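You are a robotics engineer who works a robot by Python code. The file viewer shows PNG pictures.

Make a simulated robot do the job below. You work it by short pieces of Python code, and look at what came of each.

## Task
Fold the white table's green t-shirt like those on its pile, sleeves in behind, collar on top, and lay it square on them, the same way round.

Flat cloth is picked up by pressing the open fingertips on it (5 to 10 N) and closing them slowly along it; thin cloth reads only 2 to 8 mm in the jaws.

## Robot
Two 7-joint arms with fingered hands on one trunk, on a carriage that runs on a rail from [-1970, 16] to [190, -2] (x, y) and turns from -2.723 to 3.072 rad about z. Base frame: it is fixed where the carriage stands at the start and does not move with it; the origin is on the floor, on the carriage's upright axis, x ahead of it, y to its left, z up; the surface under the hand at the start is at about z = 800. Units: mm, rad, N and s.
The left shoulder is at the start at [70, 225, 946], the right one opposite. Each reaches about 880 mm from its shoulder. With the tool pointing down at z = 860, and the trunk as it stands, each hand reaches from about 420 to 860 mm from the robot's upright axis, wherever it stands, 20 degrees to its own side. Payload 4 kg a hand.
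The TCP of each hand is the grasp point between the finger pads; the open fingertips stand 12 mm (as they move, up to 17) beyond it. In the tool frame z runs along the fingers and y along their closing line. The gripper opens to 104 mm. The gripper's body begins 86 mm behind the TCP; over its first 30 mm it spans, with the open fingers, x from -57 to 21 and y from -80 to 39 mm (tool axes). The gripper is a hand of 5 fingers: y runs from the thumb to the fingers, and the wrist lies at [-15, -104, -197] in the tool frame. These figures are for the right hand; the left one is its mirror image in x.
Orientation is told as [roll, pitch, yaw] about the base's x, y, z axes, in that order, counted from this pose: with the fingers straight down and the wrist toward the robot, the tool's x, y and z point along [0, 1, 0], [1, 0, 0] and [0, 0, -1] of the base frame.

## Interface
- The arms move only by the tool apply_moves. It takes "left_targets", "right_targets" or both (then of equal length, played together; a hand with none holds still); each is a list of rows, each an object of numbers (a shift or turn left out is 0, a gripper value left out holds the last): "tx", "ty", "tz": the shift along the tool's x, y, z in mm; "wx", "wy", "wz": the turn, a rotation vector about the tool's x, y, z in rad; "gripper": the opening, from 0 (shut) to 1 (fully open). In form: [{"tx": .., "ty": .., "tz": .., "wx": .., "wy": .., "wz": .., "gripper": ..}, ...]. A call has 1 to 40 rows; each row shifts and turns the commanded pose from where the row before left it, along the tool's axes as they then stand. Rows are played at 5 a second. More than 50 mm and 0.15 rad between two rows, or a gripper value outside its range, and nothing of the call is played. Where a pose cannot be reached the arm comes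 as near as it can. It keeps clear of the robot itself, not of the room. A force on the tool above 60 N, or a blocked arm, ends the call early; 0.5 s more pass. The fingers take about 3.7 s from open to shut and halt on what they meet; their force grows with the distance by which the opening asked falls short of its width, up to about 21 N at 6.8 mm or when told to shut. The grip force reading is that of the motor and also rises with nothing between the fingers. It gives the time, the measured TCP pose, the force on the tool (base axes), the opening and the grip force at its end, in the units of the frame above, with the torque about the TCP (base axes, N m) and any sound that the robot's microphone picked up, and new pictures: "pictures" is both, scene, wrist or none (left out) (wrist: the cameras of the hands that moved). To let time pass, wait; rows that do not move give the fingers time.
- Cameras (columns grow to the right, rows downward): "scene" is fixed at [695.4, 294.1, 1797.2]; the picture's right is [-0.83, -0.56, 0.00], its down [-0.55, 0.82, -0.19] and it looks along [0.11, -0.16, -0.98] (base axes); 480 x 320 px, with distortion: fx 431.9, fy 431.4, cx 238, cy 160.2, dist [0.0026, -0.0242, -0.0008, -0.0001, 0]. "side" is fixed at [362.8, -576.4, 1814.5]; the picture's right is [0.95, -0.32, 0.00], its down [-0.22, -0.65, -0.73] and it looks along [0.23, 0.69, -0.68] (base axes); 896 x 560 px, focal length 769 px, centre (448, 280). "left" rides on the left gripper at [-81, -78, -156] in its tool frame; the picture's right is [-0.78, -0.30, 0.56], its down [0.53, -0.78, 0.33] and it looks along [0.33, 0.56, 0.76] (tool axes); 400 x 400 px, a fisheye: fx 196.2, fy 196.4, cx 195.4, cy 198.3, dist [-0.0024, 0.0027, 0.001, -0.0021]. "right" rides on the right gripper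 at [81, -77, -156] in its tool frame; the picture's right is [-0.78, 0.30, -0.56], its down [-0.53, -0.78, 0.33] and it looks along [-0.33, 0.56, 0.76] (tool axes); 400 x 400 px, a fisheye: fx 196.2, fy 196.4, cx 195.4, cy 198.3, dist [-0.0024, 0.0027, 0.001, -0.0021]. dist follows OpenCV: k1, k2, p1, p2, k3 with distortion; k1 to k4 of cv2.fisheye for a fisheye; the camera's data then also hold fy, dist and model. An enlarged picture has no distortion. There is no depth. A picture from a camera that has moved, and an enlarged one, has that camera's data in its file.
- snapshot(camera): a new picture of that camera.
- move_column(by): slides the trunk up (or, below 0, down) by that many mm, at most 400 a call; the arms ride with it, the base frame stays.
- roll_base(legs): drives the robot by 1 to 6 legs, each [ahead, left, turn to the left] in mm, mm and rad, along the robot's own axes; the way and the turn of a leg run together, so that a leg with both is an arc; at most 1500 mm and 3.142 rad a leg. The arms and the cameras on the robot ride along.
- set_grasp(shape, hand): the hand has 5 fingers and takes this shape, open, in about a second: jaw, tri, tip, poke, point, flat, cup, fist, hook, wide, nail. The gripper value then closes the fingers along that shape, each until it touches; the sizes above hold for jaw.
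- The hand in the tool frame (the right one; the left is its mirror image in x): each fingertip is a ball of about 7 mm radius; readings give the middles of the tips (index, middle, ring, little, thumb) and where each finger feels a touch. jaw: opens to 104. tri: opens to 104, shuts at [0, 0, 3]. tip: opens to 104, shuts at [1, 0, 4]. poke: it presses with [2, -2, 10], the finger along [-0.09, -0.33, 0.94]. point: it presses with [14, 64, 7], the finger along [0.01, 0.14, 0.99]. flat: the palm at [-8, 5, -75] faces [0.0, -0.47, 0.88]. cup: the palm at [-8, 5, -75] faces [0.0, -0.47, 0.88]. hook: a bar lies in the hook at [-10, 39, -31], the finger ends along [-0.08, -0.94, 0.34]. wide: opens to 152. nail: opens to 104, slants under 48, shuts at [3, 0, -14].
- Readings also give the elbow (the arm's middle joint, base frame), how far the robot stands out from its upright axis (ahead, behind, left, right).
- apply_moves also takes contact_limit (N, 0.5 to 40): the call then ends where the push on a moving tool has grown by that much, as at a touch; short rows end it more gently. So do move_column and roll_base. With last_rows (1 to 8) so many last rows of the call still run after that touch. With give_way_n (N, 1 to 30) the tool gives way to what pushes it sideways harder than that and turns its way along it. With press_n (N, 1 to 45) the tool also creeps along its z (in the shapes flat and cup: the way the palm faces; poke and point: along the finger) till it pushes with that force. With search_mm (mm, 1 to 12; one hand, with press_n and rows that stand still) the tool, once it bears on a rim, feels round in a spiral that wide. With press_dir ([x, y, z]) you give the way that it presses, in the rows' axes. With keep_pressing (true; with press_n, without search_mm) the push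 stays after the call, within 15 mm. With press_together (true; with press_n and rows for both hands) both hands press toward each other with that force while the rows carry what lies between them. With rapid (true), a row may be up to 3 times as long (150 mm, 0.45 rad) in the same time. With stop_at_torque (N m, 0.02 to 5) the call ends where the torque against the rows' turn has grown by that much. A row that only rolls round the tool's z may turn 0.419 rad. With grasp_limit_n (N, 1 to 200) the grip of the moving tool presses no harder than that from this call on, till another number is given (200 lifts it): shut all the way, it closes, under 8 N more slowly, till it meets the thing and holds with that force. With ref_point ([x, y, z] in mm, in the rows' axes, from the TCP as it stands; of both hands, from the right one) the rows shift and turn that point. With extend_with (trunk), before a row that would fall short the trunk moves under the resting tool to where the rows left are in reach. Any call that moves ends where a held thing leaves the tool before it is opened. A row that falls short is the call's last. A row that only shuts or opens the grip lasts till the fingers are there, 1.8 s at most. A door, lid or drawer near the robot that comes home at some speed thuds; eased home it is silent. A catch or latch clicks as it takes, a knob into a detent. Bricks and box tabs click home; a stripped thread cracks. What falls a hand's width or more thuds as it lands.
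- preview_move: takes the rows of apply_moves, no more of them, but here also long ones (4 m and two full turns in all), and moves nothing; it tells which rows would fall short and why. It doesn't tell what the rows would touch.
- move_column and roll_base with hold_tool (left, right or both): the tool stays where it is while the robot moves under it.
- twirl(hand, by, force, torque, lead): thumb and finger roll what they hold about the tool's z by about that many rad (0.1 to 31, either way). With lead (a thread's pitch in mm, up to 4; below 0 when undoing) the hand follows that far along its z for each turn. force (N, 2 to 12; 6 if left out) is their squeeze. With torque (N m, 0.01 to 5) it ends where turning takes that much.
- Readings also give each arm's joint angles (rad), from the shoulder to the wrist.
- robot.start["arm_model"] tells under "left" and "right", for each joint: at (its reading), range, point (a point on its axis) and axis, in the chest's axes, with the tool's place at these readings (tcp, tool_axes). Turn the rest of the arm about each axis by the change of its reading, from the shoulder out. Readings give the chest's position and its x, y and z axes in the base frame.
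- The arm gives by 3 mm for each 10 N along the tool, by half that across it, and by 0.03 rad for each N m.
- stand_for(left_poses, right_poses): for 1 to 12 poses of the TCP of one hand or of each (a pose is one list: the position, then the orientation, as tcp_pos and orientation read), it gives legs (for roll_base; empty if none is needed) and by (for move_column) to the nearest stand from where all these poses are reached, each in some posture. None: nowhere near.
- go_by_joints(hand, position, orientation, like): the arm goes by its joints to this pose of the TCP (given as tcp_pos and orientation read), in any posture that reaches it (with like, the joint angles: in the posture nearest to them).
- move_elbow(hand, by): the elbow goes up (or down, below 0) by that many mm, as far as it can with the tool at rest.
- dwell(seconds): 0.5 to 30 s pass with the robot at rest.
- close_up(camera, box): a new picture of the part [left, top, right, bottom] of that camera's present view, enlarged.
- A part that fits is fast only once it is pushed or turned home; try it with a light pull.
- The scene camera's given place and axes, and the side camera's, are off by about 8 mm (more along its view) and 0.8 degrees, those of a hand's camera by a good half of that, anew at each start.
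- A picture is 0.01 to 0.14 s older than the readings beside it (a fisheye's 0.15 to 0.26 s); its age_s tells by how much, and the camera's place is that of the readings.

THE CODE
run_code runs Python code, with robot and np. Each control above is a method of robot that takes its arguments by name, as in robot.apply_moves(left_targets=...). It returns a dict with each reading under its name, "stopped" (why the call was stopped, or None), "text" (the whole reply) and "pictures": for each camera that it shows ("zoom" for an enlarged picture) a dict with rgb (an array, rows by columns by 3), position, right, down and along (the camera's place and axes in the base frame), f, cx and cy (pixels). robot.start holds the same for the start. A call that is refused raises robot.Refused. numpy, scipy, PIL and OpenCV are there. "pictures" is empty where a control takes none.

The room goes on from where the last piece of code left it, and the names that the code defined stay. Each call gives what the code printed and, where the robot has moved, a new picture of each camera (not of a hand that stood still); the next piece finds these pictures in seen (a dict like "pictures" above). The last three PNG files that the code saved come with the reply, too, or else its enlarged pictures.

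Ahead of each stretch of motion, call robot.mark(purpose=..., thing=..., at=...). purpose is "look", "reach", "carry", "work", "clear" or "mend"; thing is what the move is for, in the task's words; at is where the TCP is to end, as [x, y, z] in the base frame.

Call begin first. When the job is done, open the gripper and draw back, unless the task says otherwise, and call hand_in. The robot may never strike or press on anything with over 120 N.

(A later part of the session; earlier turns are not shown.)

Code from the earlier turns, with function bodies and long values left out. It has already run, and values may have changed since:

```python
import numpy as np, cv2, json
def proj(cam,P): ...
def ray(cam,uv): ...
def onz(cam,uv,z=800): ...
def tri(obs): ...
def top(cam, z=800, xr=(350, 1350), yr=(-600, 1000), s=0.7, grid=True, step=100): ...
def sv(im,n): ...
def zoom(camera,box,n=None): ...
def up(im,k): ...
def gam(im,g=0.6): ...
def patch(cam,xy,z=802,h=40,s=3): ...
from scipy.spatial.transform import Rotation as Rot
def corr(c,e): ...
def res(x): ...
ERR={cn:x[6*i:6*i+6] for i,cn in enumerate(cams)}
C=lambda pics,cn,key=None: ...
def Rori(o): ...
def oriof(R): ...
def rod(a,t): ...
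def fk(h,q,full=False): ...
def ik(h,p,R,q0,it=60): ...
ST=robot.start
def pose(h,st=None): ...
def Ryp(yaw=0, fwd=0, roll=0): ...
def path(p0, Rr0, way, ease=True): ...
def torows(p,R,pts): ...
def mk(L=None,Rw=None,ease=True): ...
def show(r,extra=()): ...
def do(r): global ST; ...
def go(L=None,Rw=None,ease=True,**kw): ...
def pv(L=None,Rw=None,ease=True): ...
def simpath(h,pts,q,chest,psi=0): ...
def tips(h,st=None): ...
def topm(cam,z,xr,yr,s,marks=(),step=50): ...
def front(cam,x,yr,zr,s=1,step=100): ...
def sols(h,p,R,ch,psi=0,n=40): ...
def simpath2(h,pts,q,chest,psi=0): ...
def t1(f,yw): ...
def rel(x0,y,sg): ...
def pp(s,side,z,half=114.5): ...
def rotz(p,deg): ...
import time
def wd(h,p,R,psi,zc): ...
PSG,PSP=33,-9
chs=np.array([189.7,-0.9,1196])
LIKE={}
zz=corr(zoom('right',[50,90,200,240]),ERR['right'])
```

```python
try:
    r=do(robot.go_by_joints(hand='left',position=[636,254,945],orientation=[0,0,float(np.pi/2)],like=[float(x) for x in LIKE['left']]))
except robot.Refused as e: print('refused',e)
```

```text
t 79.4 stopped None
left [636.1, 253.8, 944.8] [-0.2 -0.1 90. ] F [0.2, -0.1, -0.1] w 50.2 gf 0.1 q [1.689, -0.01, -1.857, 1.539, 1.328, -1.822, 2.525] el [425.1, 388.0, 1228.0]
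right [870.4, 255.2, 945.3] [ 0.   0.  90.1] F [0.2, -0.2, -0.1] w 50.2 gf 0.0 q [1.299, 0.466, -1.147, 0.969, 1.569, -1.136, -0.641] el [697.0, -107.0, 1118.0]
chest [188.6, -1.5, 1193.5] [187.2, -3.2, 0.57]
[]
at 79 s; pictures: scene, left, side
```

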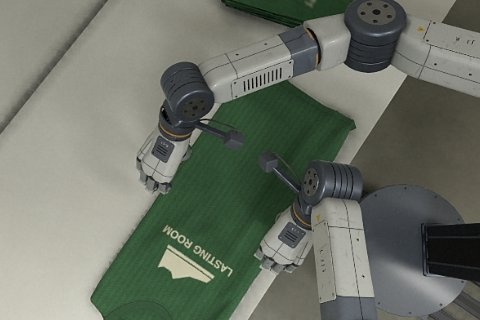

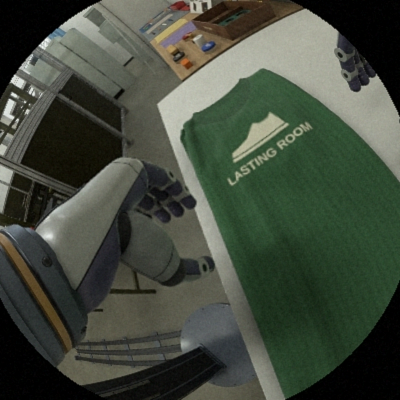

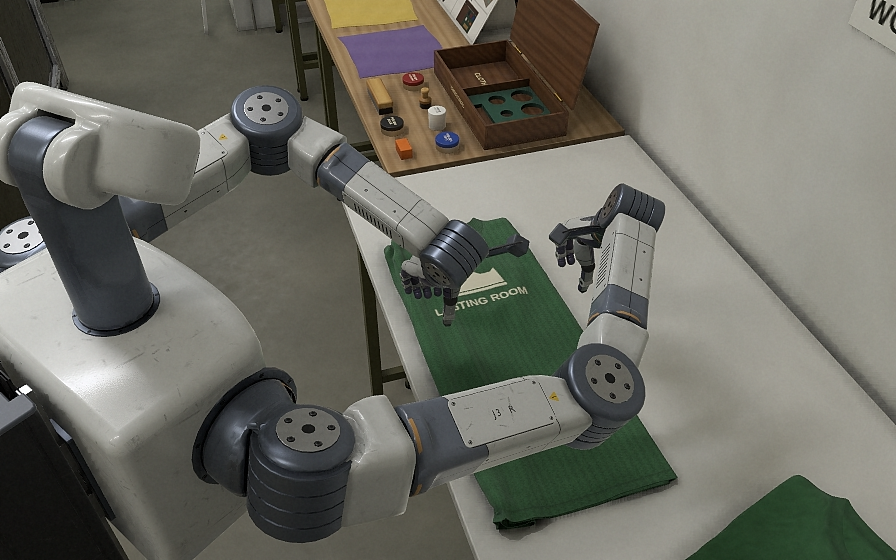

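```python
L=[(6,[641,254,830],Ryp(90),0.57)]; Rw=[(6,[869,254,830],Ryp(90),0.57)]
t=robot.preview_move(**mk(L,Rw))['text'].split('left fingertips')[0]; print(t)
if t.startswith('every'):
    r=go(L,Rw)
    r=go([(2,[641,254,821],Ryp(90),None),(4,[641,254,821],Ryp(90),None)],[(2,[869,254,821],Ryp(90),None),(4,[869,254,821],Ryp(90),None)],ease=False,press_n=8)
    s={c:robot.snapshot(camera=c)['pictures'][c] for c in ('left','right')}
    a=topm(C(s,'left'),808,(570,770),(130,400),2,tips('left')); b=topm(C(s,'right'),808,(750,950),(130,400),2,tips('right'))
    sv(gam(np.vstack([b,a])),'a')
```

```text
every row is in reach

t 81.1 stopped None
left [640.4, 254.2, 830.6] [ 0.1 -0.1 90. ] F [0.3, 0.3, 0.3] w 57.8 gf 0.0 q [1.372, -0.03, -1.847, 1.395, 1.026, -1.796, 2.496] el [423.0, 378.0, 1124.0]
right [868.1, 253.7, 829.3] [ 0.   0.  90.1] F [0.2, -0.2, 0.2] w 58.4 gf 0.1 q [1.134, 0.394, -1.148, 0.815, 1.571, -0.977, -0.812] el [678.0, -93.0, 1069.0]
chest [188.5, -1.7, 1196.5] [187.2, -3.2, 0.57]
["left joints allow a turn about the tool's z of: [2.094, -0.873]", "right joints allow a turn about the tool's z of: [2.094, -0.349]"]
t 82.8 stopped None
left [641.2, 253.5, 814.9] [-0.2 -0.1 90. ] F [-0.2, 0.6, 8.2] w 58.7 gf 0.0 q [1.34, -0.042, -1.861, 1.358, 1.0, -1.772, 2.491] el [423.0, 374.0, 1114.0]
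right [869.5, 254.6, 814.7] [-0.3 -0.4 89.6] F [1.1, -0.7, 8.7] w 58.7 gf 0.2 q [1.115, 0.37, -1.134, 0.764, 1.571, -0.951, -0.85] el [674.0, -86.0, 1062.0]
chest [186.7, -2.7, 1196.6] [187.2, -3.2, 0.57]
["left joints allow a turn about the tool's z of: [2.094, -0.873]", "right joints allow a turn about the tool's z of: [2.094, -0.175]"]
at 83 s; pictures: scene, right, left, side, a.png
```

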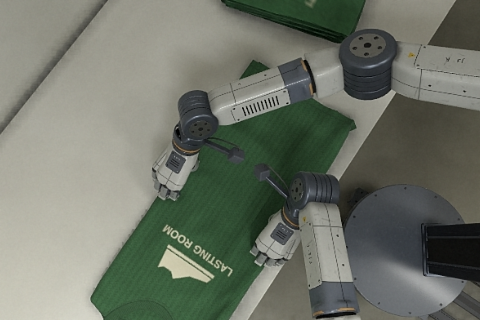

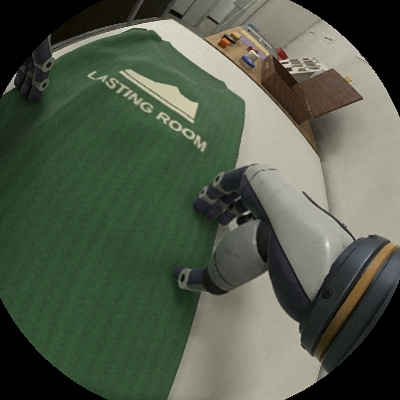

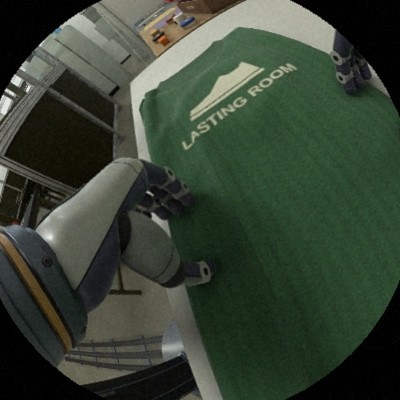

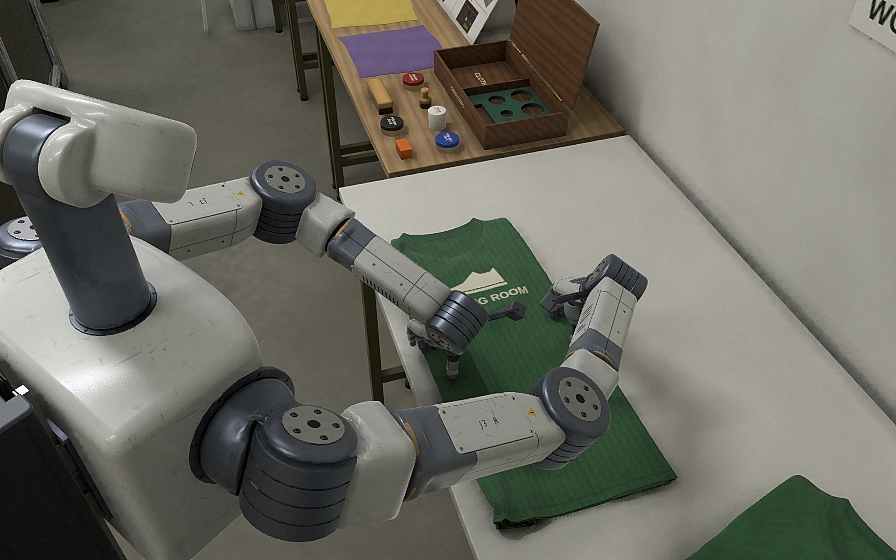

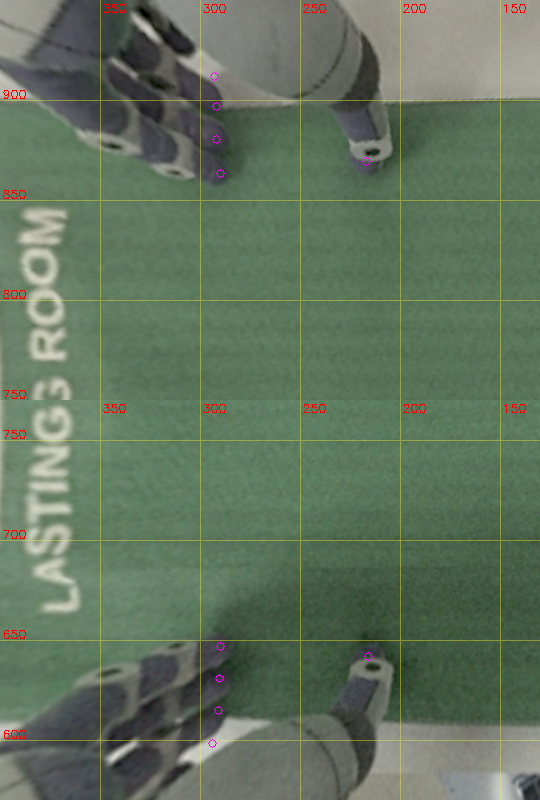

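```python
rows=[{'gripper':float(g)} for g in np.linspace(0.57,0,15)[1:]]+[{'gripper':0.0}]*2
r=do(robot.apply_moves(left_targets=rows,right_targets=rows,press_n=8.5))
print(r['left_fingertips'],r['right_fingertips'])
a=zoom('left',[130,150,270,290]); b=zoom('right',[130,150,270,290])
sv(gam(np.hstack([up(a['rgb'],1.5),up(b['rgb'],1.5)])),'a')
sv(gam(zoom('side',[400,290,640,440])['rgb']),'b')
```

```text
t 87.8 stopped None
left [640.8, 253.5, 814.7] [-0.3  0.  90. ] F [0.9, 1.3, 7.6] w 10.9 gf 20.9 q [1.339, -0.038, -1.859, 1.363, 0.998, -1.772, 2.492] el [422.0, 375.0, 1112.9]
right [869.0, 255.9, 814.4] [-0.2 -0.5 89.7] F [0.0, 0.6, 8.7] w 10.2 gf 21.1 q [1.114, 0.367, -1.131, 0.759, 1.573, -0.953, -0.855] el [673.0, -85.0, 1061.0]
chest [186.6, -2.4, 1196.5] [187.2, -3.2, 0.57]
["left joints allow a turn about the tool's z of: [2.094, -0.873]", "right joints allow a turn about the tool's z of: [2.094, -0.175]"]
[[-6.3, 12.9, 3.7], [10.9, 13.1, 3.3], [27.8, 9.0, 1.1], [42.7, 8.9, -11.8], [-0.9, -6.2, 1.2]] [[5.9, 12.2, 4.9], [-9.6, 12.9, 2.3], [-27.9, 9.8, 0.7], [-41.8, 10.6, -11.3], [1.4, -5.4, 1.8]]
at 88 s; pictures: scene, right, left, side, a.png, b.png
```

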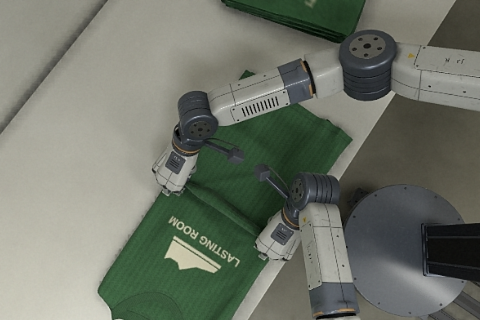

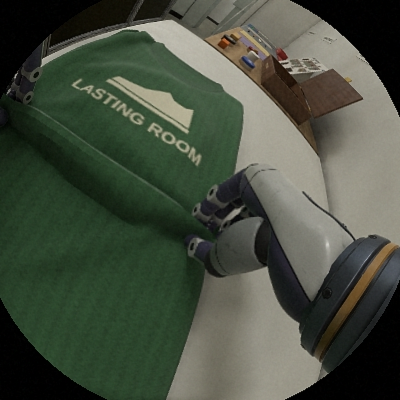

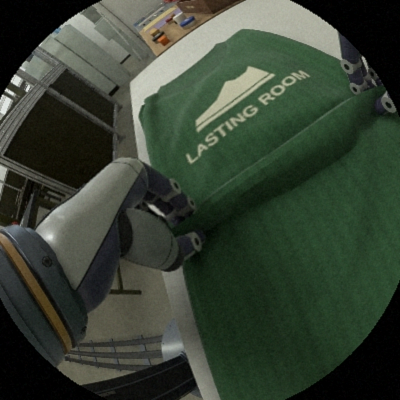

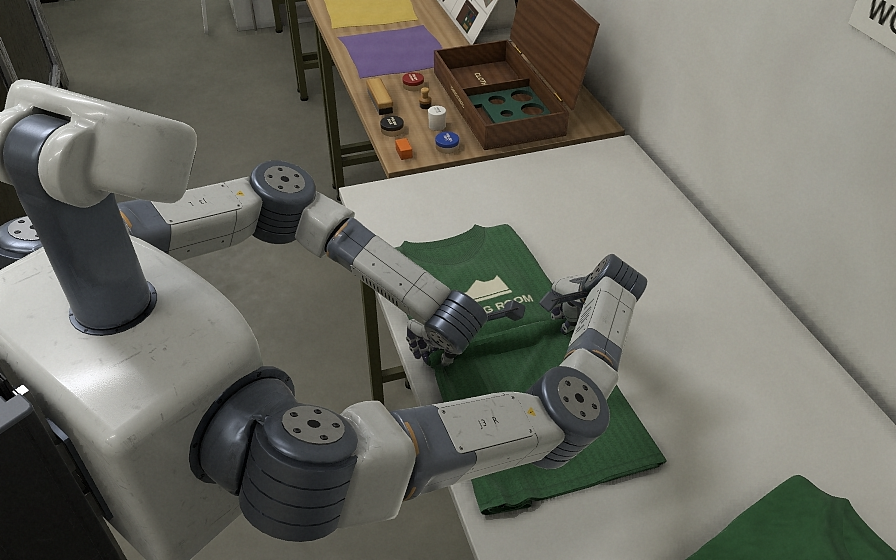

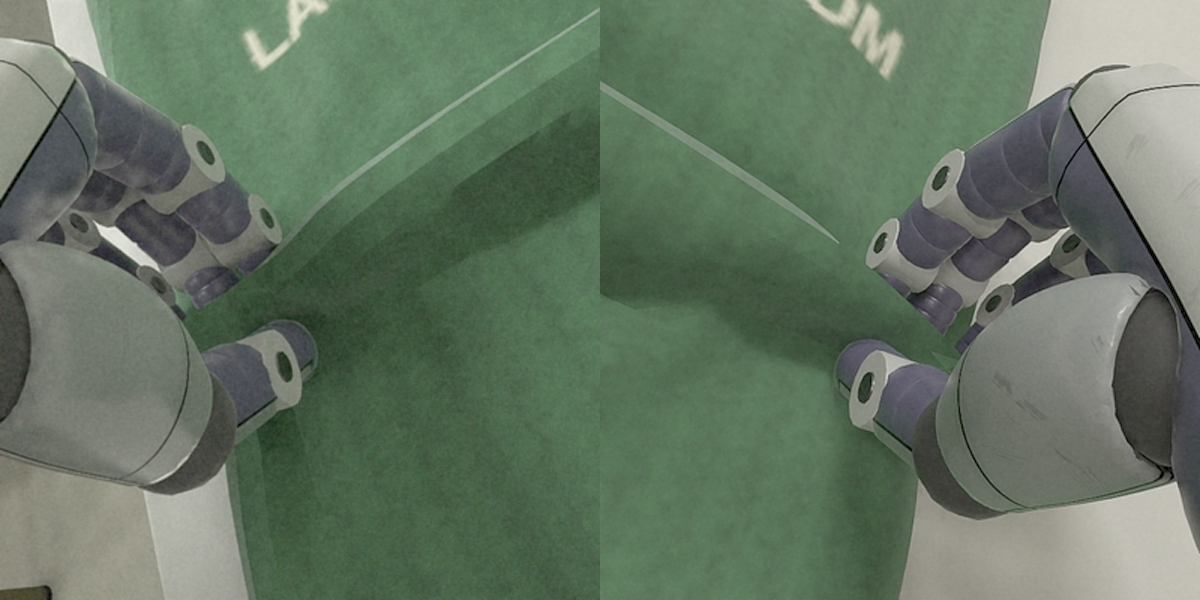

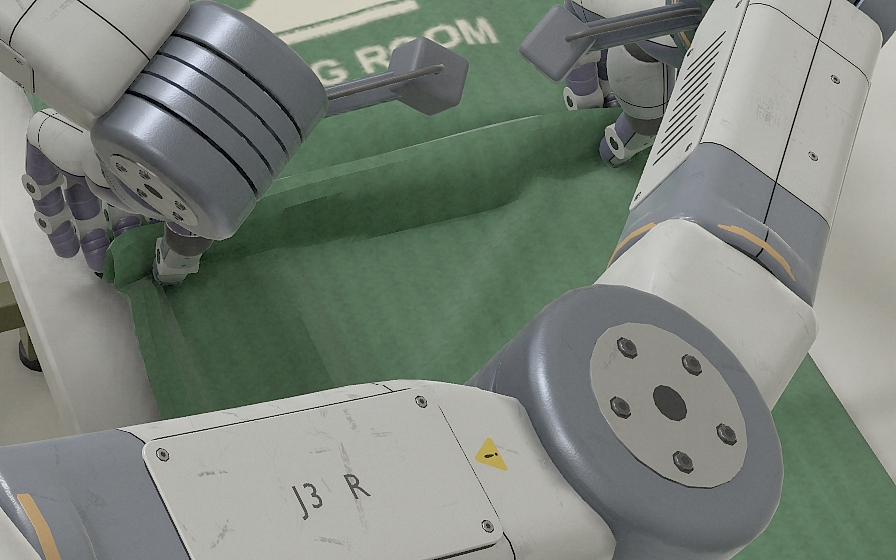

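```python
robot.mark(purpose='work',thing='green t-shirt: fold in half by lifting the middle',at=[869,254,1190])
L=[(11,[640,254,1010],Ryp(90,8),None)]; Rw=[(11,[870,254,1010],Ryp(90,8),None)]
t=robot.preview_move(**mk(L,Rw))['text'].split('left fingertips')[0]; print(t)
if t.startswith('every'):
    r=go(L,Rw)
    sv(gam(zoom('side',[360,170,720,480])['rgb'],0.55),'b')
```

```text
every row is in reach

t 90.7 stopped None
left [641.8, 254.8, 1005.5] [ 0.5 -7.8 90.1] F [0.3, 0.3, -0.3] w 10.9 gf 21.1 q [1.731, -0.063, -1.777, 1.494, 1.295, -2.012, 2.468] el [432.0, 370.0, 1247.0]
right [871.5, 253.6, 1003.5] [ 0.5 -7.5 90.1] F [-0.1, -0.1, -0.4] w 8.6 gf 22.0 q [1.309, 0.532, -1.061, 1.059, 1.628, -1.129, -0.632] el [701.0, -129.0, 1128.0]
chest [188.8, -1.8, 1196.7] [187.2, -3.2, 0.57]
["left joints allow a turn about the tool's z of: [5.061, -0.873]", "right joints allow a turn about the tool's z of: [2.443, -0.524]"]
at 91 s; pictures: scene, right, left, side, b.png
```

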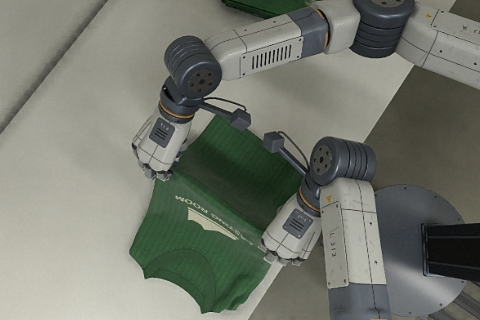

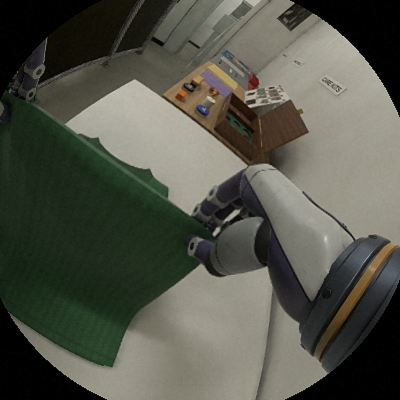

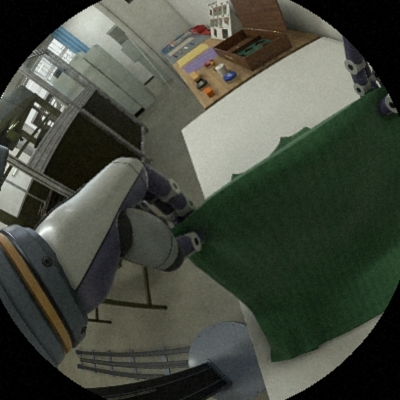

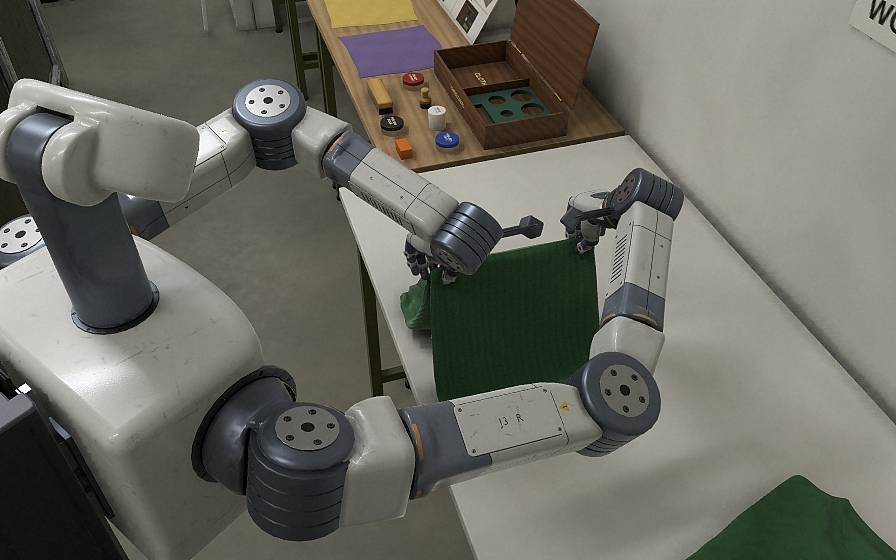

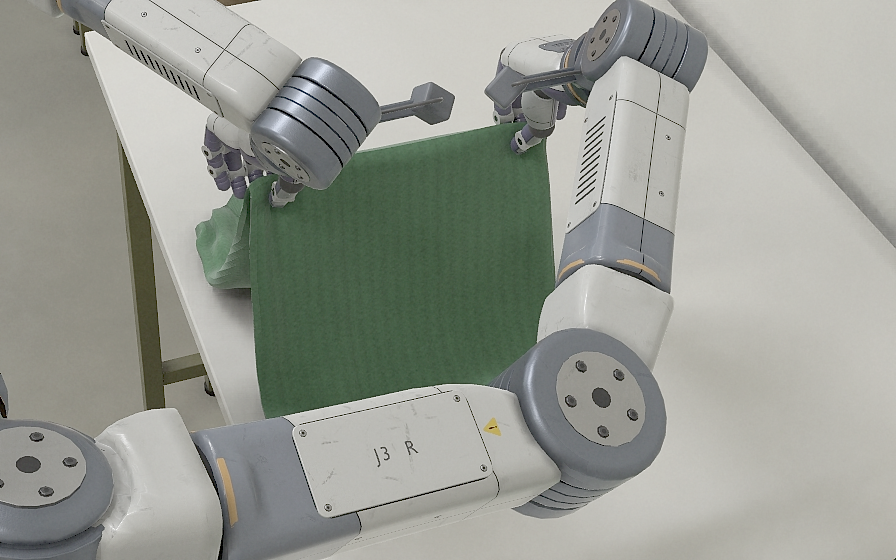

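```python
AX=np.array([188.7,-1.7,0]); PSG=np.degrees(0.57)
def pair(c,ang,half=115):
    n=np.array([-np.sin(np.radians(ang)),np.cos(np.radians(ang)),0]); c=np.array(c,float); return c+half*n,c-half*n
def two(W,half=115):
    # W: (rows, centre, pair angle, pitch, twist left, twist right[, grip])
    L=[];Rw=[]
    for w in W:
        l,r_=pair(w[1],w[2],half); g=w[6] if len(w)>6 else None
        L.append((w[0],l,Ryp(w[2]+w[4],w[3]),g)); Rw.append((w[0],r_,Ryp(w[2]+w[5],w[3]),g))
    return L,Rw
def pvt(L,Rw,ease=True): return robot.preview_move(**mk(L,Rw,ease))['text'].split('left fingertips')[0]
cen=rotz(pp(60,0,1250),PSG-PSP); print(cen)
for a1,f1 in ((90,8),(88,4),(85,8),(80,12)):
    L,Rw=two([(9,[757,254,1165],a1,f1,0,0),(5,[760,252,1215],a1-10,f1+10,-3,-2),(10,cen,14.5+PSG-PSP,45,-10,-8)])
    print(a1,f1,pvt(L,Rw))
```

```text
[ 897.896  163.091 1250.   ]
90 8 every row is in reach

88 4 every row is in reach

85 8 every row is in reach

80 12 every row is in reach
at 91 s; pictures: scene, side
```

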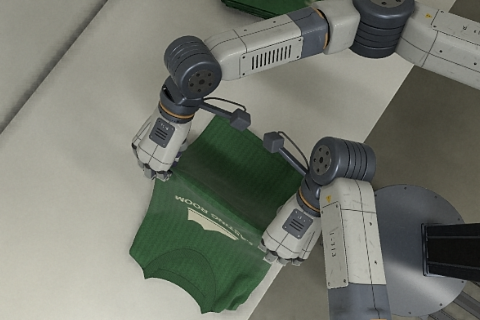

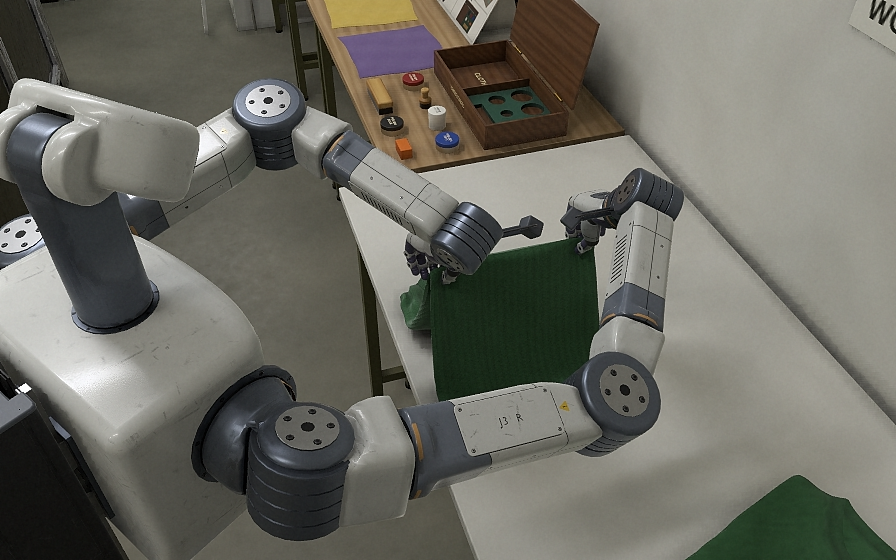

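```python
robot.mark(purpose='carry',thing='folded green t-shirt to the pile',at=[857,-461,1250])
L,Rw=two([(10,[757,254,1165],88,6,0,0),(5,[762,252,1215],80,15,-2,-1),(14,cen,14.5+PSG-PSP,42,-8,-6)])
t=pvt(L,Rw); print(t)
if t.startswith('every'):
    r=go(L,Rw)
    sv(gam(zoom('side',[440,20,800,380])['rgb'],0.55),'b')
```

```text
every row is in reach

t 97.3 stopped None
left [802.0, 226.4, 1249.5] [  0.  -42.2  48.1] F [0.5, 0.4, -0.7] w 8.6 gf 21.3 q [1.972, -0.202, -1.646, 1.255, 0.614, -1.705, 1.618] el [431.0, 314.0, 1324.0]
right [991.9, 99.0, 1250.8] [ -0.4 -42.2  50.2] F [0.2, 0.0, -0.4] w 8.2 gf 21.0 q [1.384, 0.997, -0.874, 1.44, 1.3, -0.703, 0.063] el [683.0, -283.0, 1173.0]
chest [188.8, -1.6, 1197.0] [187.2, -3.2, 0.57]
["left joints allow a turn about the tool's z of: [2.443, -0.349]", "right joints allow a turn about the tool's z of: [2.793, -1.396]"]
at 97 s; pictures: scene, right, left, side, b.png
```

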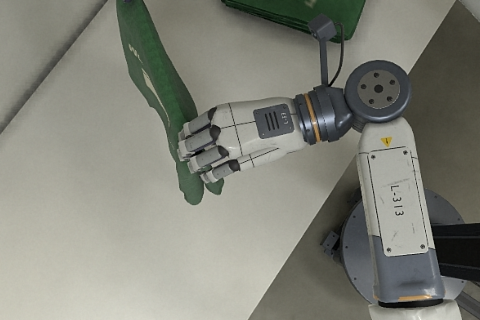

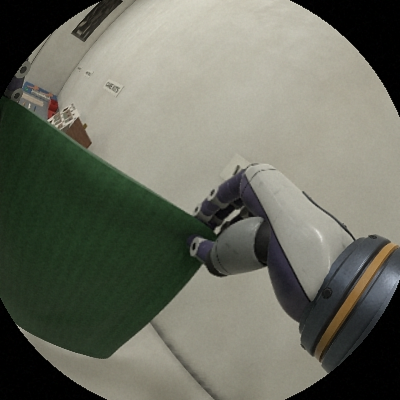

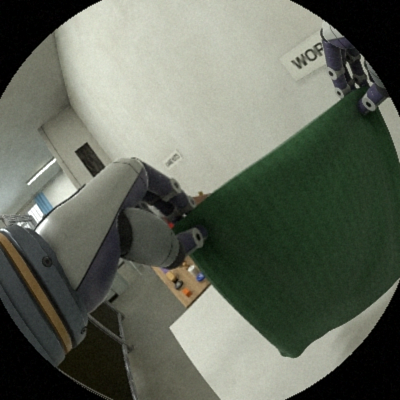

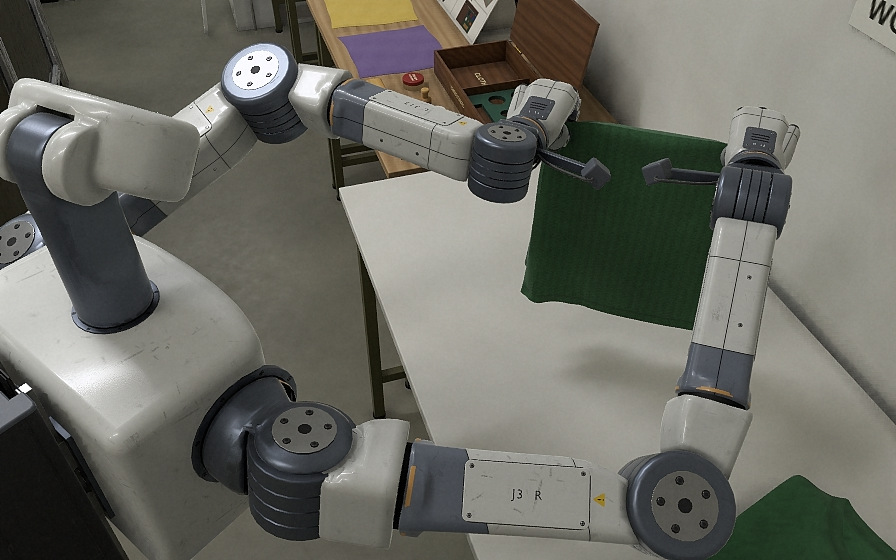

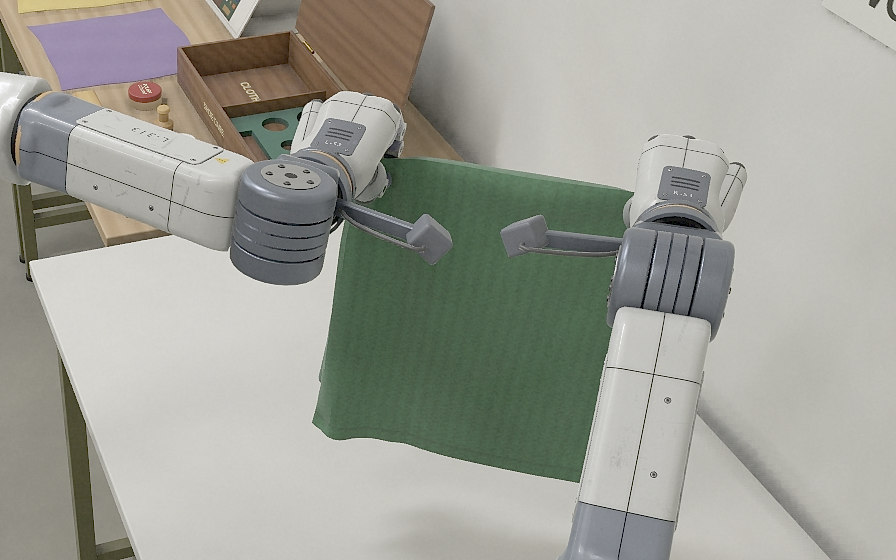

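```python
P11=dict(seen)
sv(gam(up(zoom('scene',[60,0,375,210])['rgb'],2),0.55),'a')
a=zoom('left',[230,230,400,400]); b=zoom('right',[0,230,170,400])
sv(gam(np.hstack([up(a['rgb'],1.5),up(b['rgb'],1.5)]),0.5),'b')
cc=(pose('left')[0]+pose('right')[0])/2; an=np.radians(14.5+PSG-PSP); d_=np.array([np.cos(an),np.sin(an),0]); n_=np.array([-np.sin(an),np.cos(an),0])
p,e=tri([(C(P11,'side'),(536,303)),(C(P11,'left'),(296,357))]); print('hem near-left',p,e,(p-cc)@d_,(p-cc)@n_,(p-cc)[2])
p,e=tri([(C(P11,'side'),(521,291)),(C(P11,'left'),(281,355))]); print('hem left corner',p,e,(p-cc)@d_,(p-cc)@n_,(p-cc)[2])
```

```text
hem near-left [783.312 214.633 941.551] [np.float64(1.0971070477292433), np.float64(1.0986581308859564)] -20.150146165279484 123.30717170305628 -308.59906956513703
hem left corner [771.437 245.182 943.019] [np.float64(0.8304998857334275), np.float64(0.8326749433104628)] -1.3900007195380544 150.18280950730056 -307.13064280503363
at 98 s; pictures: a.png, b.png
```

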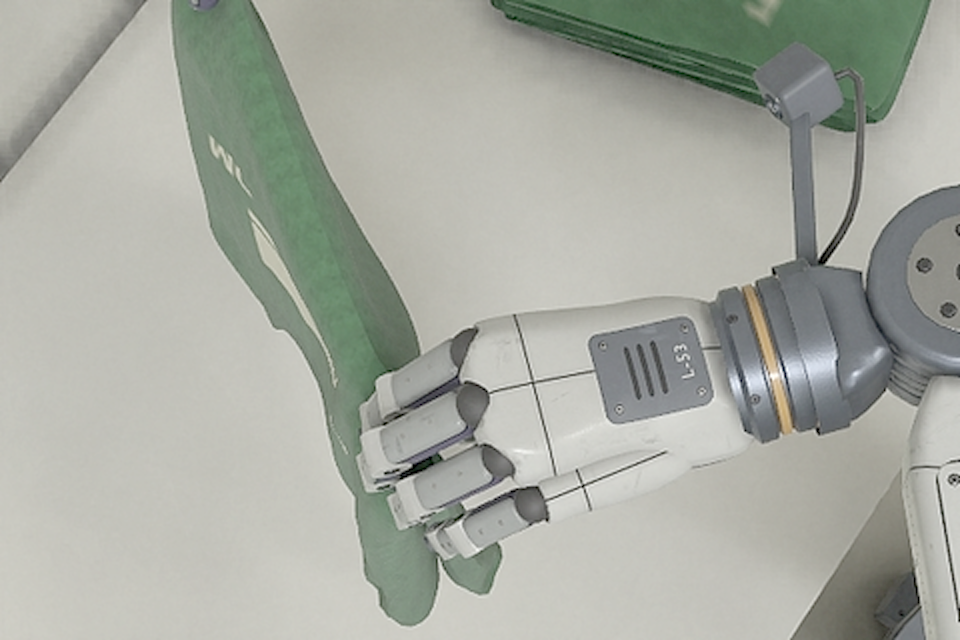

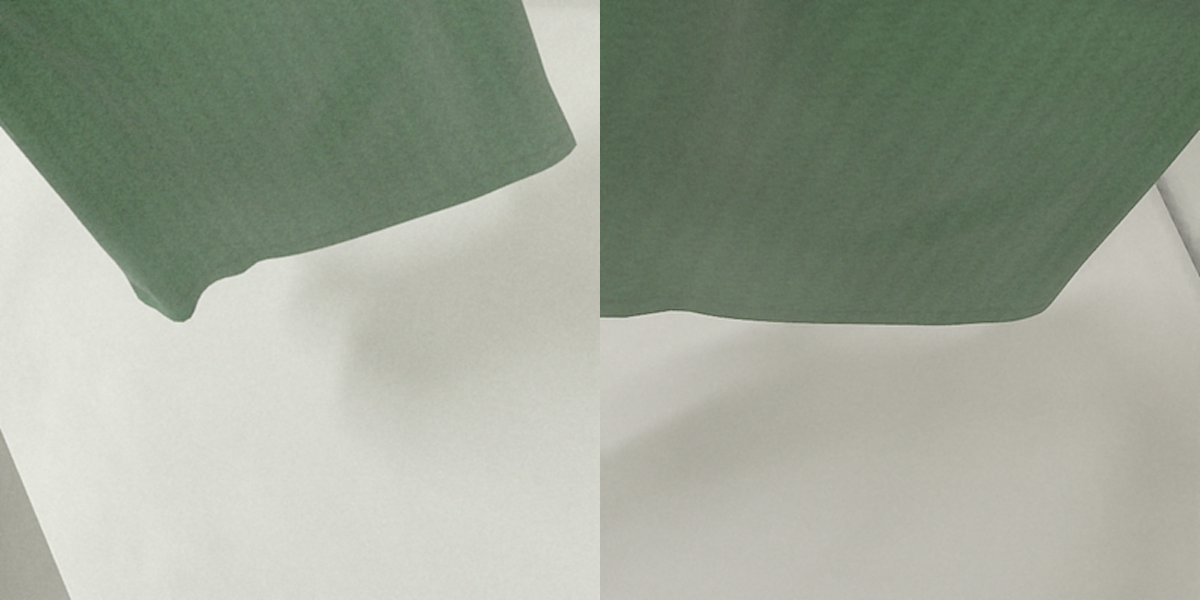

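```python
r=robot.roll_base(legs=[[0,0,float(np.radians(PSP-PSG))]])
seq=[]
for i in range(22):
    s=robot.snapshot(camera='right'); seq.append((s.get('time_s'),s['text'],s['pictures']['right'])); time.sleep(0.05)
do(r)
def hemrow(im,col=60):
    g=im[:,col-3:col+4].astype(float).mean(1); m=(g[:,1]-g[:,0]>12)&(g[:,0]<80); idx=np.where(m[150:395])[0]; return 150+idx.max()
print(hemrow(P11['right']['rgb']))
for t_,tx,c in seq: print(t_,c['age_s'],hemrow(c['rgb']),c['position'].round(0))
print(seq[0][1])
```

```text
t 101.2 stopped None
left [798.5, -239.0, 1249.6] [ -0.1 -42.3   6.4] F [0.5, -0.4, -0.5] w 5.6 gf 20.8 q [1.972, -0.202, -1.646, 1.257, 0.614, -1.705, 1.62] el [579.0, 73.0, 1324.0]
right [855.8, -460.4, 1250.5] [ -0.4 -42.2   8.6] F [0.1, 0.0, -0.4] w 8.2 gf 20.5 q [1.384, 0.995, -0.876, 1.438, 1.3, -0.703, 0.063] el [371.0, -540.0, 1173.0]
chest [189.0, -1.5, 1197.0] [185.7, -0.8, -0.159]
[]
341
None 0.177 370 [ 684. -403. 1313.]
None 0.181 370 [ 684. -403. 1313.]
None 0.197 371 [ 683. -403. 1313.]
None 0.191 370 [ 683. -403. 1313.]
None 0.184 370 [ 683. -403. 1313.]
None 0.187 371 [ 683. -403. 1313.]
None 0.204 371 [ 683. -403. 1313.]
None 0.197 370 [ 683. -403. 1313.]
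None 0.181 370 [ 683. -403. 1313.]
None 0.207 370 [ 683. -403. 1313.]
None 0.177 371 [ 683. -403. 1313.]
None 0.194 371 [ 683. -403. 1313.]
None 0.187 371 [ 683. -403. 1313.]
None 0.204 371 [ 683. -403. 1313.]
None 0.197 371 [ 683. -403. 1313.]
None 0.201 370 [ 683. -403. 1313.]
None 0.184 370 [ 683. -403. 1313.]
None 0.201 370 [ 683. -403. 1313.]
None 0.194 370 [ 683. -403. 1313.]
None 0.187 370 [ 683. -403. 1313.]
None 0.181 370 [ 683. -403. 1313.]
None 0.207 370 [ 683. -403. 1313.]
taken
at 102 s; pictures: scene, right, left, side
```

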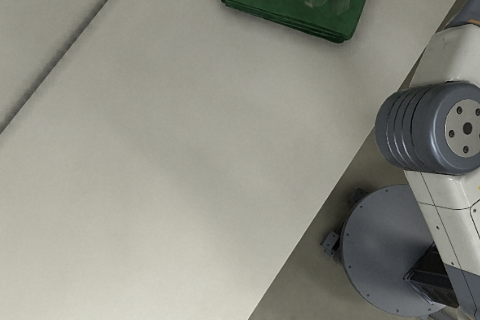

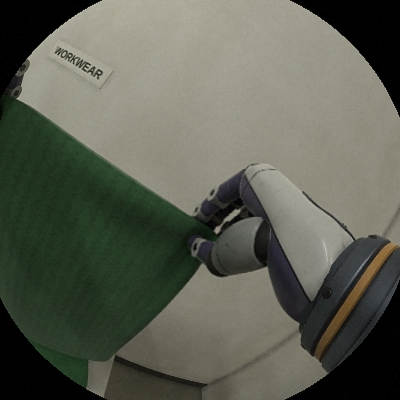

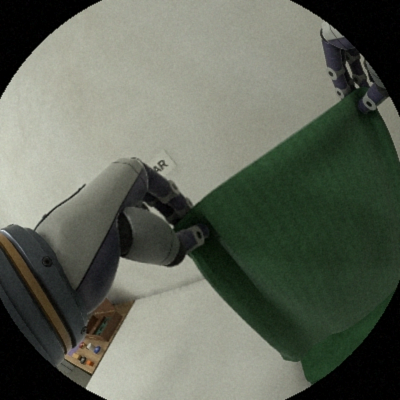

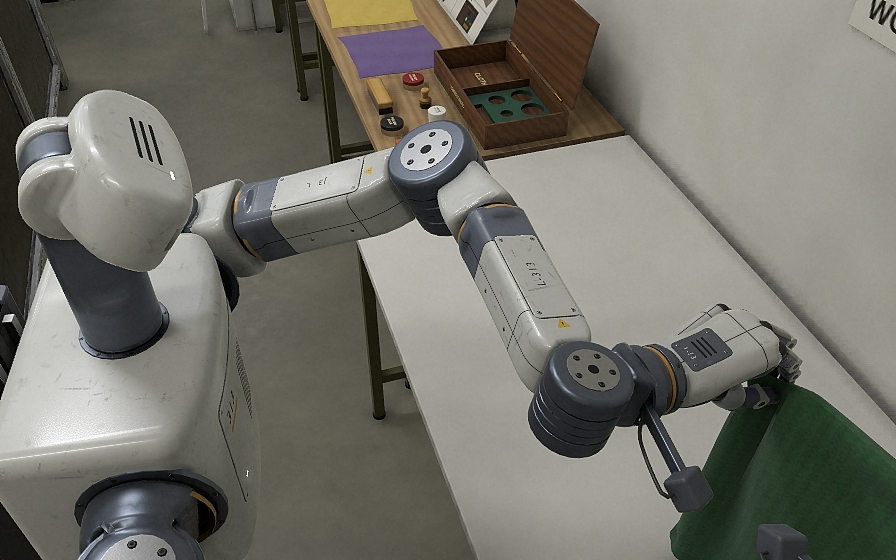

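```python
P12=dict(seen)
a=zoom('left',[150,170,380,400]); 
b=corr(a,ERR['left'])
sv(gam(np.hstack([up(P11['left']['rgb'][170:400,150:380],600/230)[:600,:600],up(a['rgb'],1.5)]),0.5),'a')
sv(gam(zoom('side',[620,350,896,560])['rgb'],0.5),'b')
a=zoom('left',[160,185,240,265]); sv(gam(up(a['rgb'],2),0.5),'c')
```

```text
at 103 s; pictures: a.png, b.png, c.png
```

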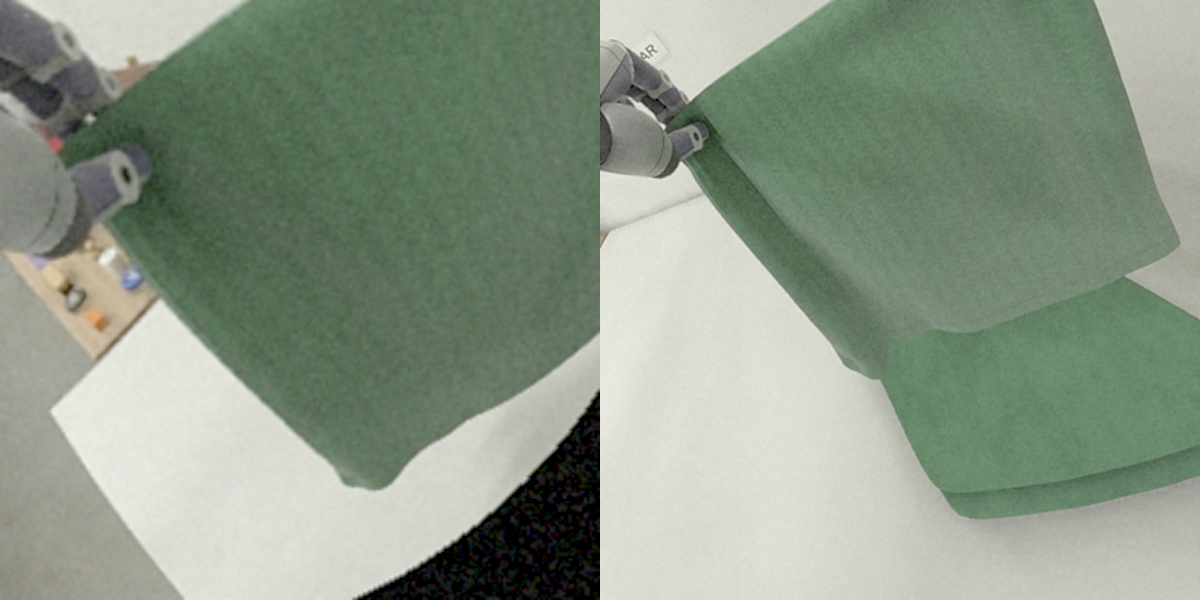

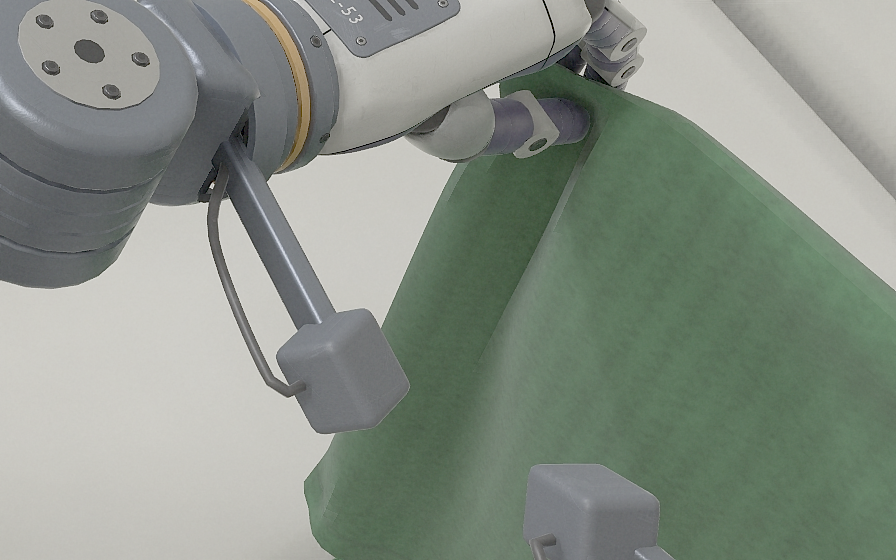

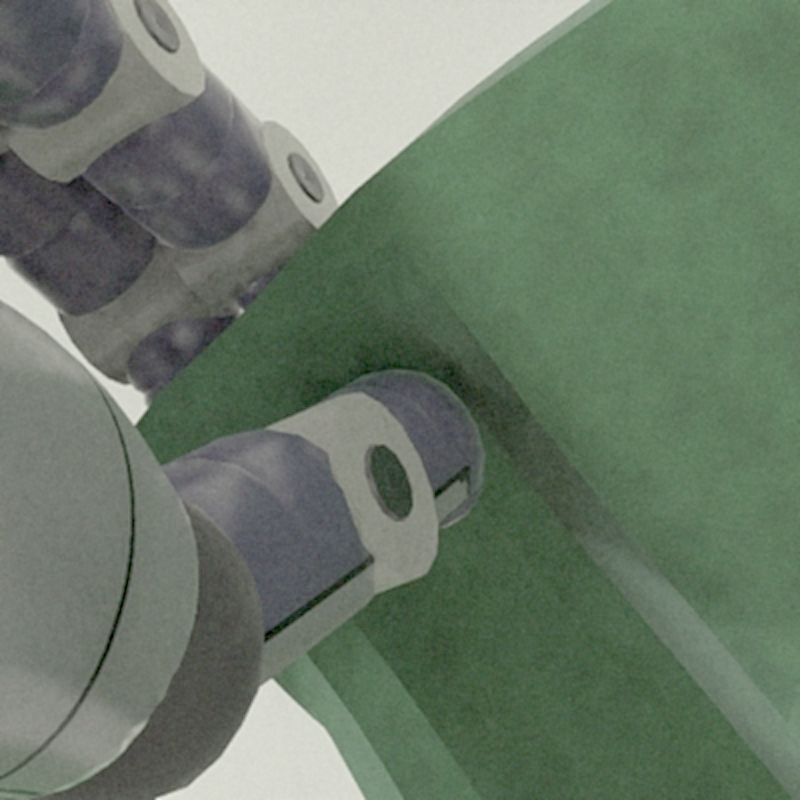

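```python
print(ST['left_fingertips'],ST['right_fingertips'])
print([l for l in ST['text'].split('\n') if 'touch' in l or 'feel' in l])
def simchain(rowsSZ,drag=4.0,lin=0.5,tau=0.09,Lc=0.31,N=16,mu=0.5,T=None,s0=None):
    # rowsSZ: (s,z) in mm after each row, first entry = start
    P_=np.array(rowsSZ,float)/1000; tt=np.arange(len(P_))*0.2; T=T or tt[-1]+0.8; dt=0.002; l=Lc/N
    x=np.array([[P_[0,0],P_[0,1]-i*l] for i in range(N+1)]); v=np.zeros_like(x); h1=P_[0].copy(); h2=h1.copy(); out=[]
    for k in range(int(T/dt)):
        t=k*dt; a=np.array([np.interp(t,tt,P_[:,0]),np.interp(t,tt,P_[:,1])])
        h1+=(a-h1)*dt/tau; h2+=(h1-h2)*dt/tau
        tg=np.gradient(x,axis=0); tg/=np.linalg.norm(tg,axis=1)[:,None]; nn=np.stack([-tg[:,1],tg[:,0]],1); vn=(v*nn).sum(1)
        b=np.zeros_like(x); c2=x[:-2]-2*x[1:-1]+x[2:]; kb=9.81*0.02**3/l**4
        b[:-2]-=kb*c2; b[1:-1]+=2*kb*c2; b[2:]-=kb*c2
        v+=dt*(np.array([0,-9.81])-drag*(vn*np.abs(vn))[:,None]*nn-lin*v+b); y=x+dt*v; y[0]=h2
        for it in range(3):
            d=y[1:]-y[:-1]; ln=np.linalg.norm(d,axis=1); u=d/ln[:,None]; w=np.ones(N+1); w[0]=0
            A=np.diag(w[:-1]+w[1:]); o=-(u[:-1]*u[1:]).sum(1); A+=np.diag(o,1)+np.diag(o,-1)
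            lam=np.linalg.solve(A,ln-l); f=lam[:,None]*u; y[:-1]+=w[:-1,None]*f; y[1:]-=f
            gz=np.where(y[:,0]<0.33,0.852,np.maximum(0.803,0.852-(y[:,0]-0.33)*1.6)); pen=np.maximum(gz-y[:,1],0); pen[0]=0
            y[:,1]+=pen; dx=y[:,0]-x[:,0]; y[:,0]-=np.sign(dx)*np.minimum(np.abs(dx),mu*pen)
        v=(y-x)/dt; x=y
        if k%25==0: out.append((t,x.copy()*1000))
    return out
def draw(outs):
    ims=[]
    for out in outs:
        im=np.full((360,440,3),255,np.uint8); f=lambda p:(int((p[0]+20)*0.7),int((1290-p[1])*0.7))
        cv2.rectangle(im,f((0,852)),f((330,800)),(0,160,0),1)
        for t,x in out[::2]: cv2.polylines(im,[np.array([f(p) for p in x])],False,(int(255*t/out[-1][0]),0,int(255-255*t/out[-1][0])),1)
        ims.append(im)
    return np.hstack(ims)
plans={'A':[(60,1250),(150,1240),(245,1215),(245,1140),(215,1075),(185,1040)],
       'B':[(60,1250),(100,1245),(245,1215),(240,1150),(215,1075),(185,1040)],
       'C':[(60,1250),(205,1230),(248,1195),(235,1100),(205,1060),(185,1040)]}
rowsim=[]
for k,pl_ in plans.items():
    outs=[simchain(pl_,drag=d_,lin=l_) for d_,l_ in ((1,0.3),(4,1),(8,3))]
    print(k,[ (max(x[-1,0] for t,x in o).round(), o[-1][1][-1].round()) for o in outs]); rowsim.append(draw(outs))
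sv(np.vstack(rowsim),'a')
```

```text
[[-5.2, 15.6, 4.8], [12.0, 10.0, 3.8], [27.8, 4.9, 0.2], [43.4, 7.3, -12.6], [-7.5, -2.4, 1.3]] [[4.3, 13.1, 3.5], [-11.2, 14.1, 3.5], [-28.1, 9.8, 0.7], [-41.7, 8.6, -11.5], [-4.2, -4.3, -0.4]]
[]
A [(np.float64(358.0), array([332., 850.])), (np.float64(260.0), array([nan, nan])), (np.float64(194.0), array([189., 852.]))]
Traceback (most recent call last):
  File "code53", line 38, in <module>
    print(k,[ (max(x[-1,0] for t,x in o).round(), o[-1][1][-1].round()) for o in outs]); rowsim.append(draw(outs))
                                                                                                       ~~~~^^^^^^
  File "code53", line 29, in draw
    for t,x in out[::2]: cv2.polylines(im,[np.array([f(p) for p in x])],False,(int(255*t/out[-1][0]),0,int(255-255*t/out[-1][0])),1)
                                                     ~^^^
  File "code53", line 27, in <lambda>
    im=np.full((360,440,3),255,np.uint8); f=lambda p:(int((p[0]+20)*0.7),int((1290-p[1])*0.7))
                                                      ~~~^^^^^^^^^^^^^^^
ValueError: cannot convert float NaN to integer
at 103 s; pictures: none, as the robot has not moved
```

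```python
def edge(im,row):
    g=im[row-2:row+3].astype(float).mean(0)[:,0]; seg=g[100:190]; th=(seg[:5].mean()+seg[-5:].mean())/2
    i=np.argmax(seg>th); return 100+i-1+(th-seg[i-1])/(seg[i]-seg[i-1])
print([round(edge(c['rgb'],340),1) for _,_,c in seq])
def simchain(rowsSZ,drag=4.0,lin=0.5,tau=0.07,Lc=0.31,N=12,mu=0.5,T=None):
    P_=np.array(rowsSZ,float)/1000; tt=np.arange(len(P_))*0.2; T=T or tt[-1]+0.7; dt=0.001; l=Lc/N
    x=np.array([[P_[0,0],P_[0,1]-i*l] for i in range(N+1)]); v=np.zeros_like(x); h1=P_[0].copy(); h2=h1.copy(); out=[]
    w=np.ones(N+1); w[0]=0; w[-1]=2; kb=9.81*0.022**3/l**4
    for k in range(int(T/dt)):
        t=k*dt; a=np.array([np.interp(t,tt,P_[:,0]),np.interp(t,tt,P_[:,1])])
        h1+=(a-h1)*dt/tau; h2+=(h1-h2)*dt/tau
        tg=np.gradient(x,axis=0); tg/=np.linalg.norm(tg,axis=1)[:,None]+1e-9; nn=np.stack([-tg[:,1],tg[:,0]],1); vn=(v*nn).sum(1)
        b=np.zeros_like(x); c2=x[:-2]-2*x[1:-1]+x[2:]+0.004*(v[:-2]-2*v[1:-1]+v[2:])
        b[:-2]-=kb*c2; b[1:-1]+=2*kb*c2; b[2:]-=kb*c2
        v+=dt*(np.array([0,-9.81])-drag*(vn*np.abs(vn))[:,None]*nn-lin*v+b*w[:,None]); y=x+dt*v; y[0]=h2
        d0=x[1:]-x[:-1]; u=d0/np.linalg.norm(d0,axis=1)[:,None]
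        A=np.diag(w[:-1]+w[1:]+0.02); o=-(u[:-1]*u[1:]).sum(1); A+=np.diag(o,1)+np.diag(o,-1); Ai=np.linalg.inv(A)
        for it in range(2):
            ln=np.linalg.norm(y[1:]-y[:-1],axis=1); f=(Ai@(ln-l))[:,None]*u; y[:-1]+=w[:-1,None]*f; y[1:]-=w[1:,None]*f
        gz=np.where(y[:,0]<0.33,0.852,np.maximum(0.803,0.852-(y[:,0]-0.33)*1.0)); pen=np.maximum(gz-y[:,1],0); pen[0]=0
        y[:,1]+=pen; dx=y[:,0]-x[:,0]; y[:,0]-=np.sign(dx)*np.minimum(np.abs(dx),mu*pen)
        v=(y-x)/dt; x=y
        if k%50==0: out.append((t,x.copy()*1000))
    return out
def runplans(plans,n='a'):
    rowsim=[]
    for k,pl_ in plans.items():
        outs=[simchain(pl_,drag=d_,lin=l_) for d_,l_ in ((1,0.3),(4,1),(6,2.5))]
        print(k,[(float(max(x[-1,0] for t,x in o).round()), o[-1][1][-1].round().tolist()) for o in outs]); rowsim.append(draw(outs))
    sv(np.vstack(rowsim),n)
runplans(plans)
```

```text
[np.float64(127.6), np.float64(131.0), np.float64(133.1), np.float64(134.8), np.float64(135.1), np.float64(133.9), np.float64(132.8), np.float64(131.3), np.float64(129.5), np.float64(128.1), np.float64(126.6), np.float64(126.1), np.float64(125.8), np.float64(126.1), np.float64(126.1), np.float64(127.0), np.float64(127.1), np.float64(127.8), np.float64(128.3), np.float64(129.3), np.float64(129.9), np.float64(130.2)]
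A [(378.0, [318.0, 852.0]), (283.0, [242.0, 852.0]), (225.0, [213.0, 852.0])]
B [(372.0, [318.0, 852.0]), (241.0, [236.0, 852.0]), (194.0, [190.0, 852.0])]
C [(384.0, [316.0, 852.0]), (297.0, [245.0, 852.0]), (222.0, [213.0, 852.0])]
at 103 s; pictures: a.png
```

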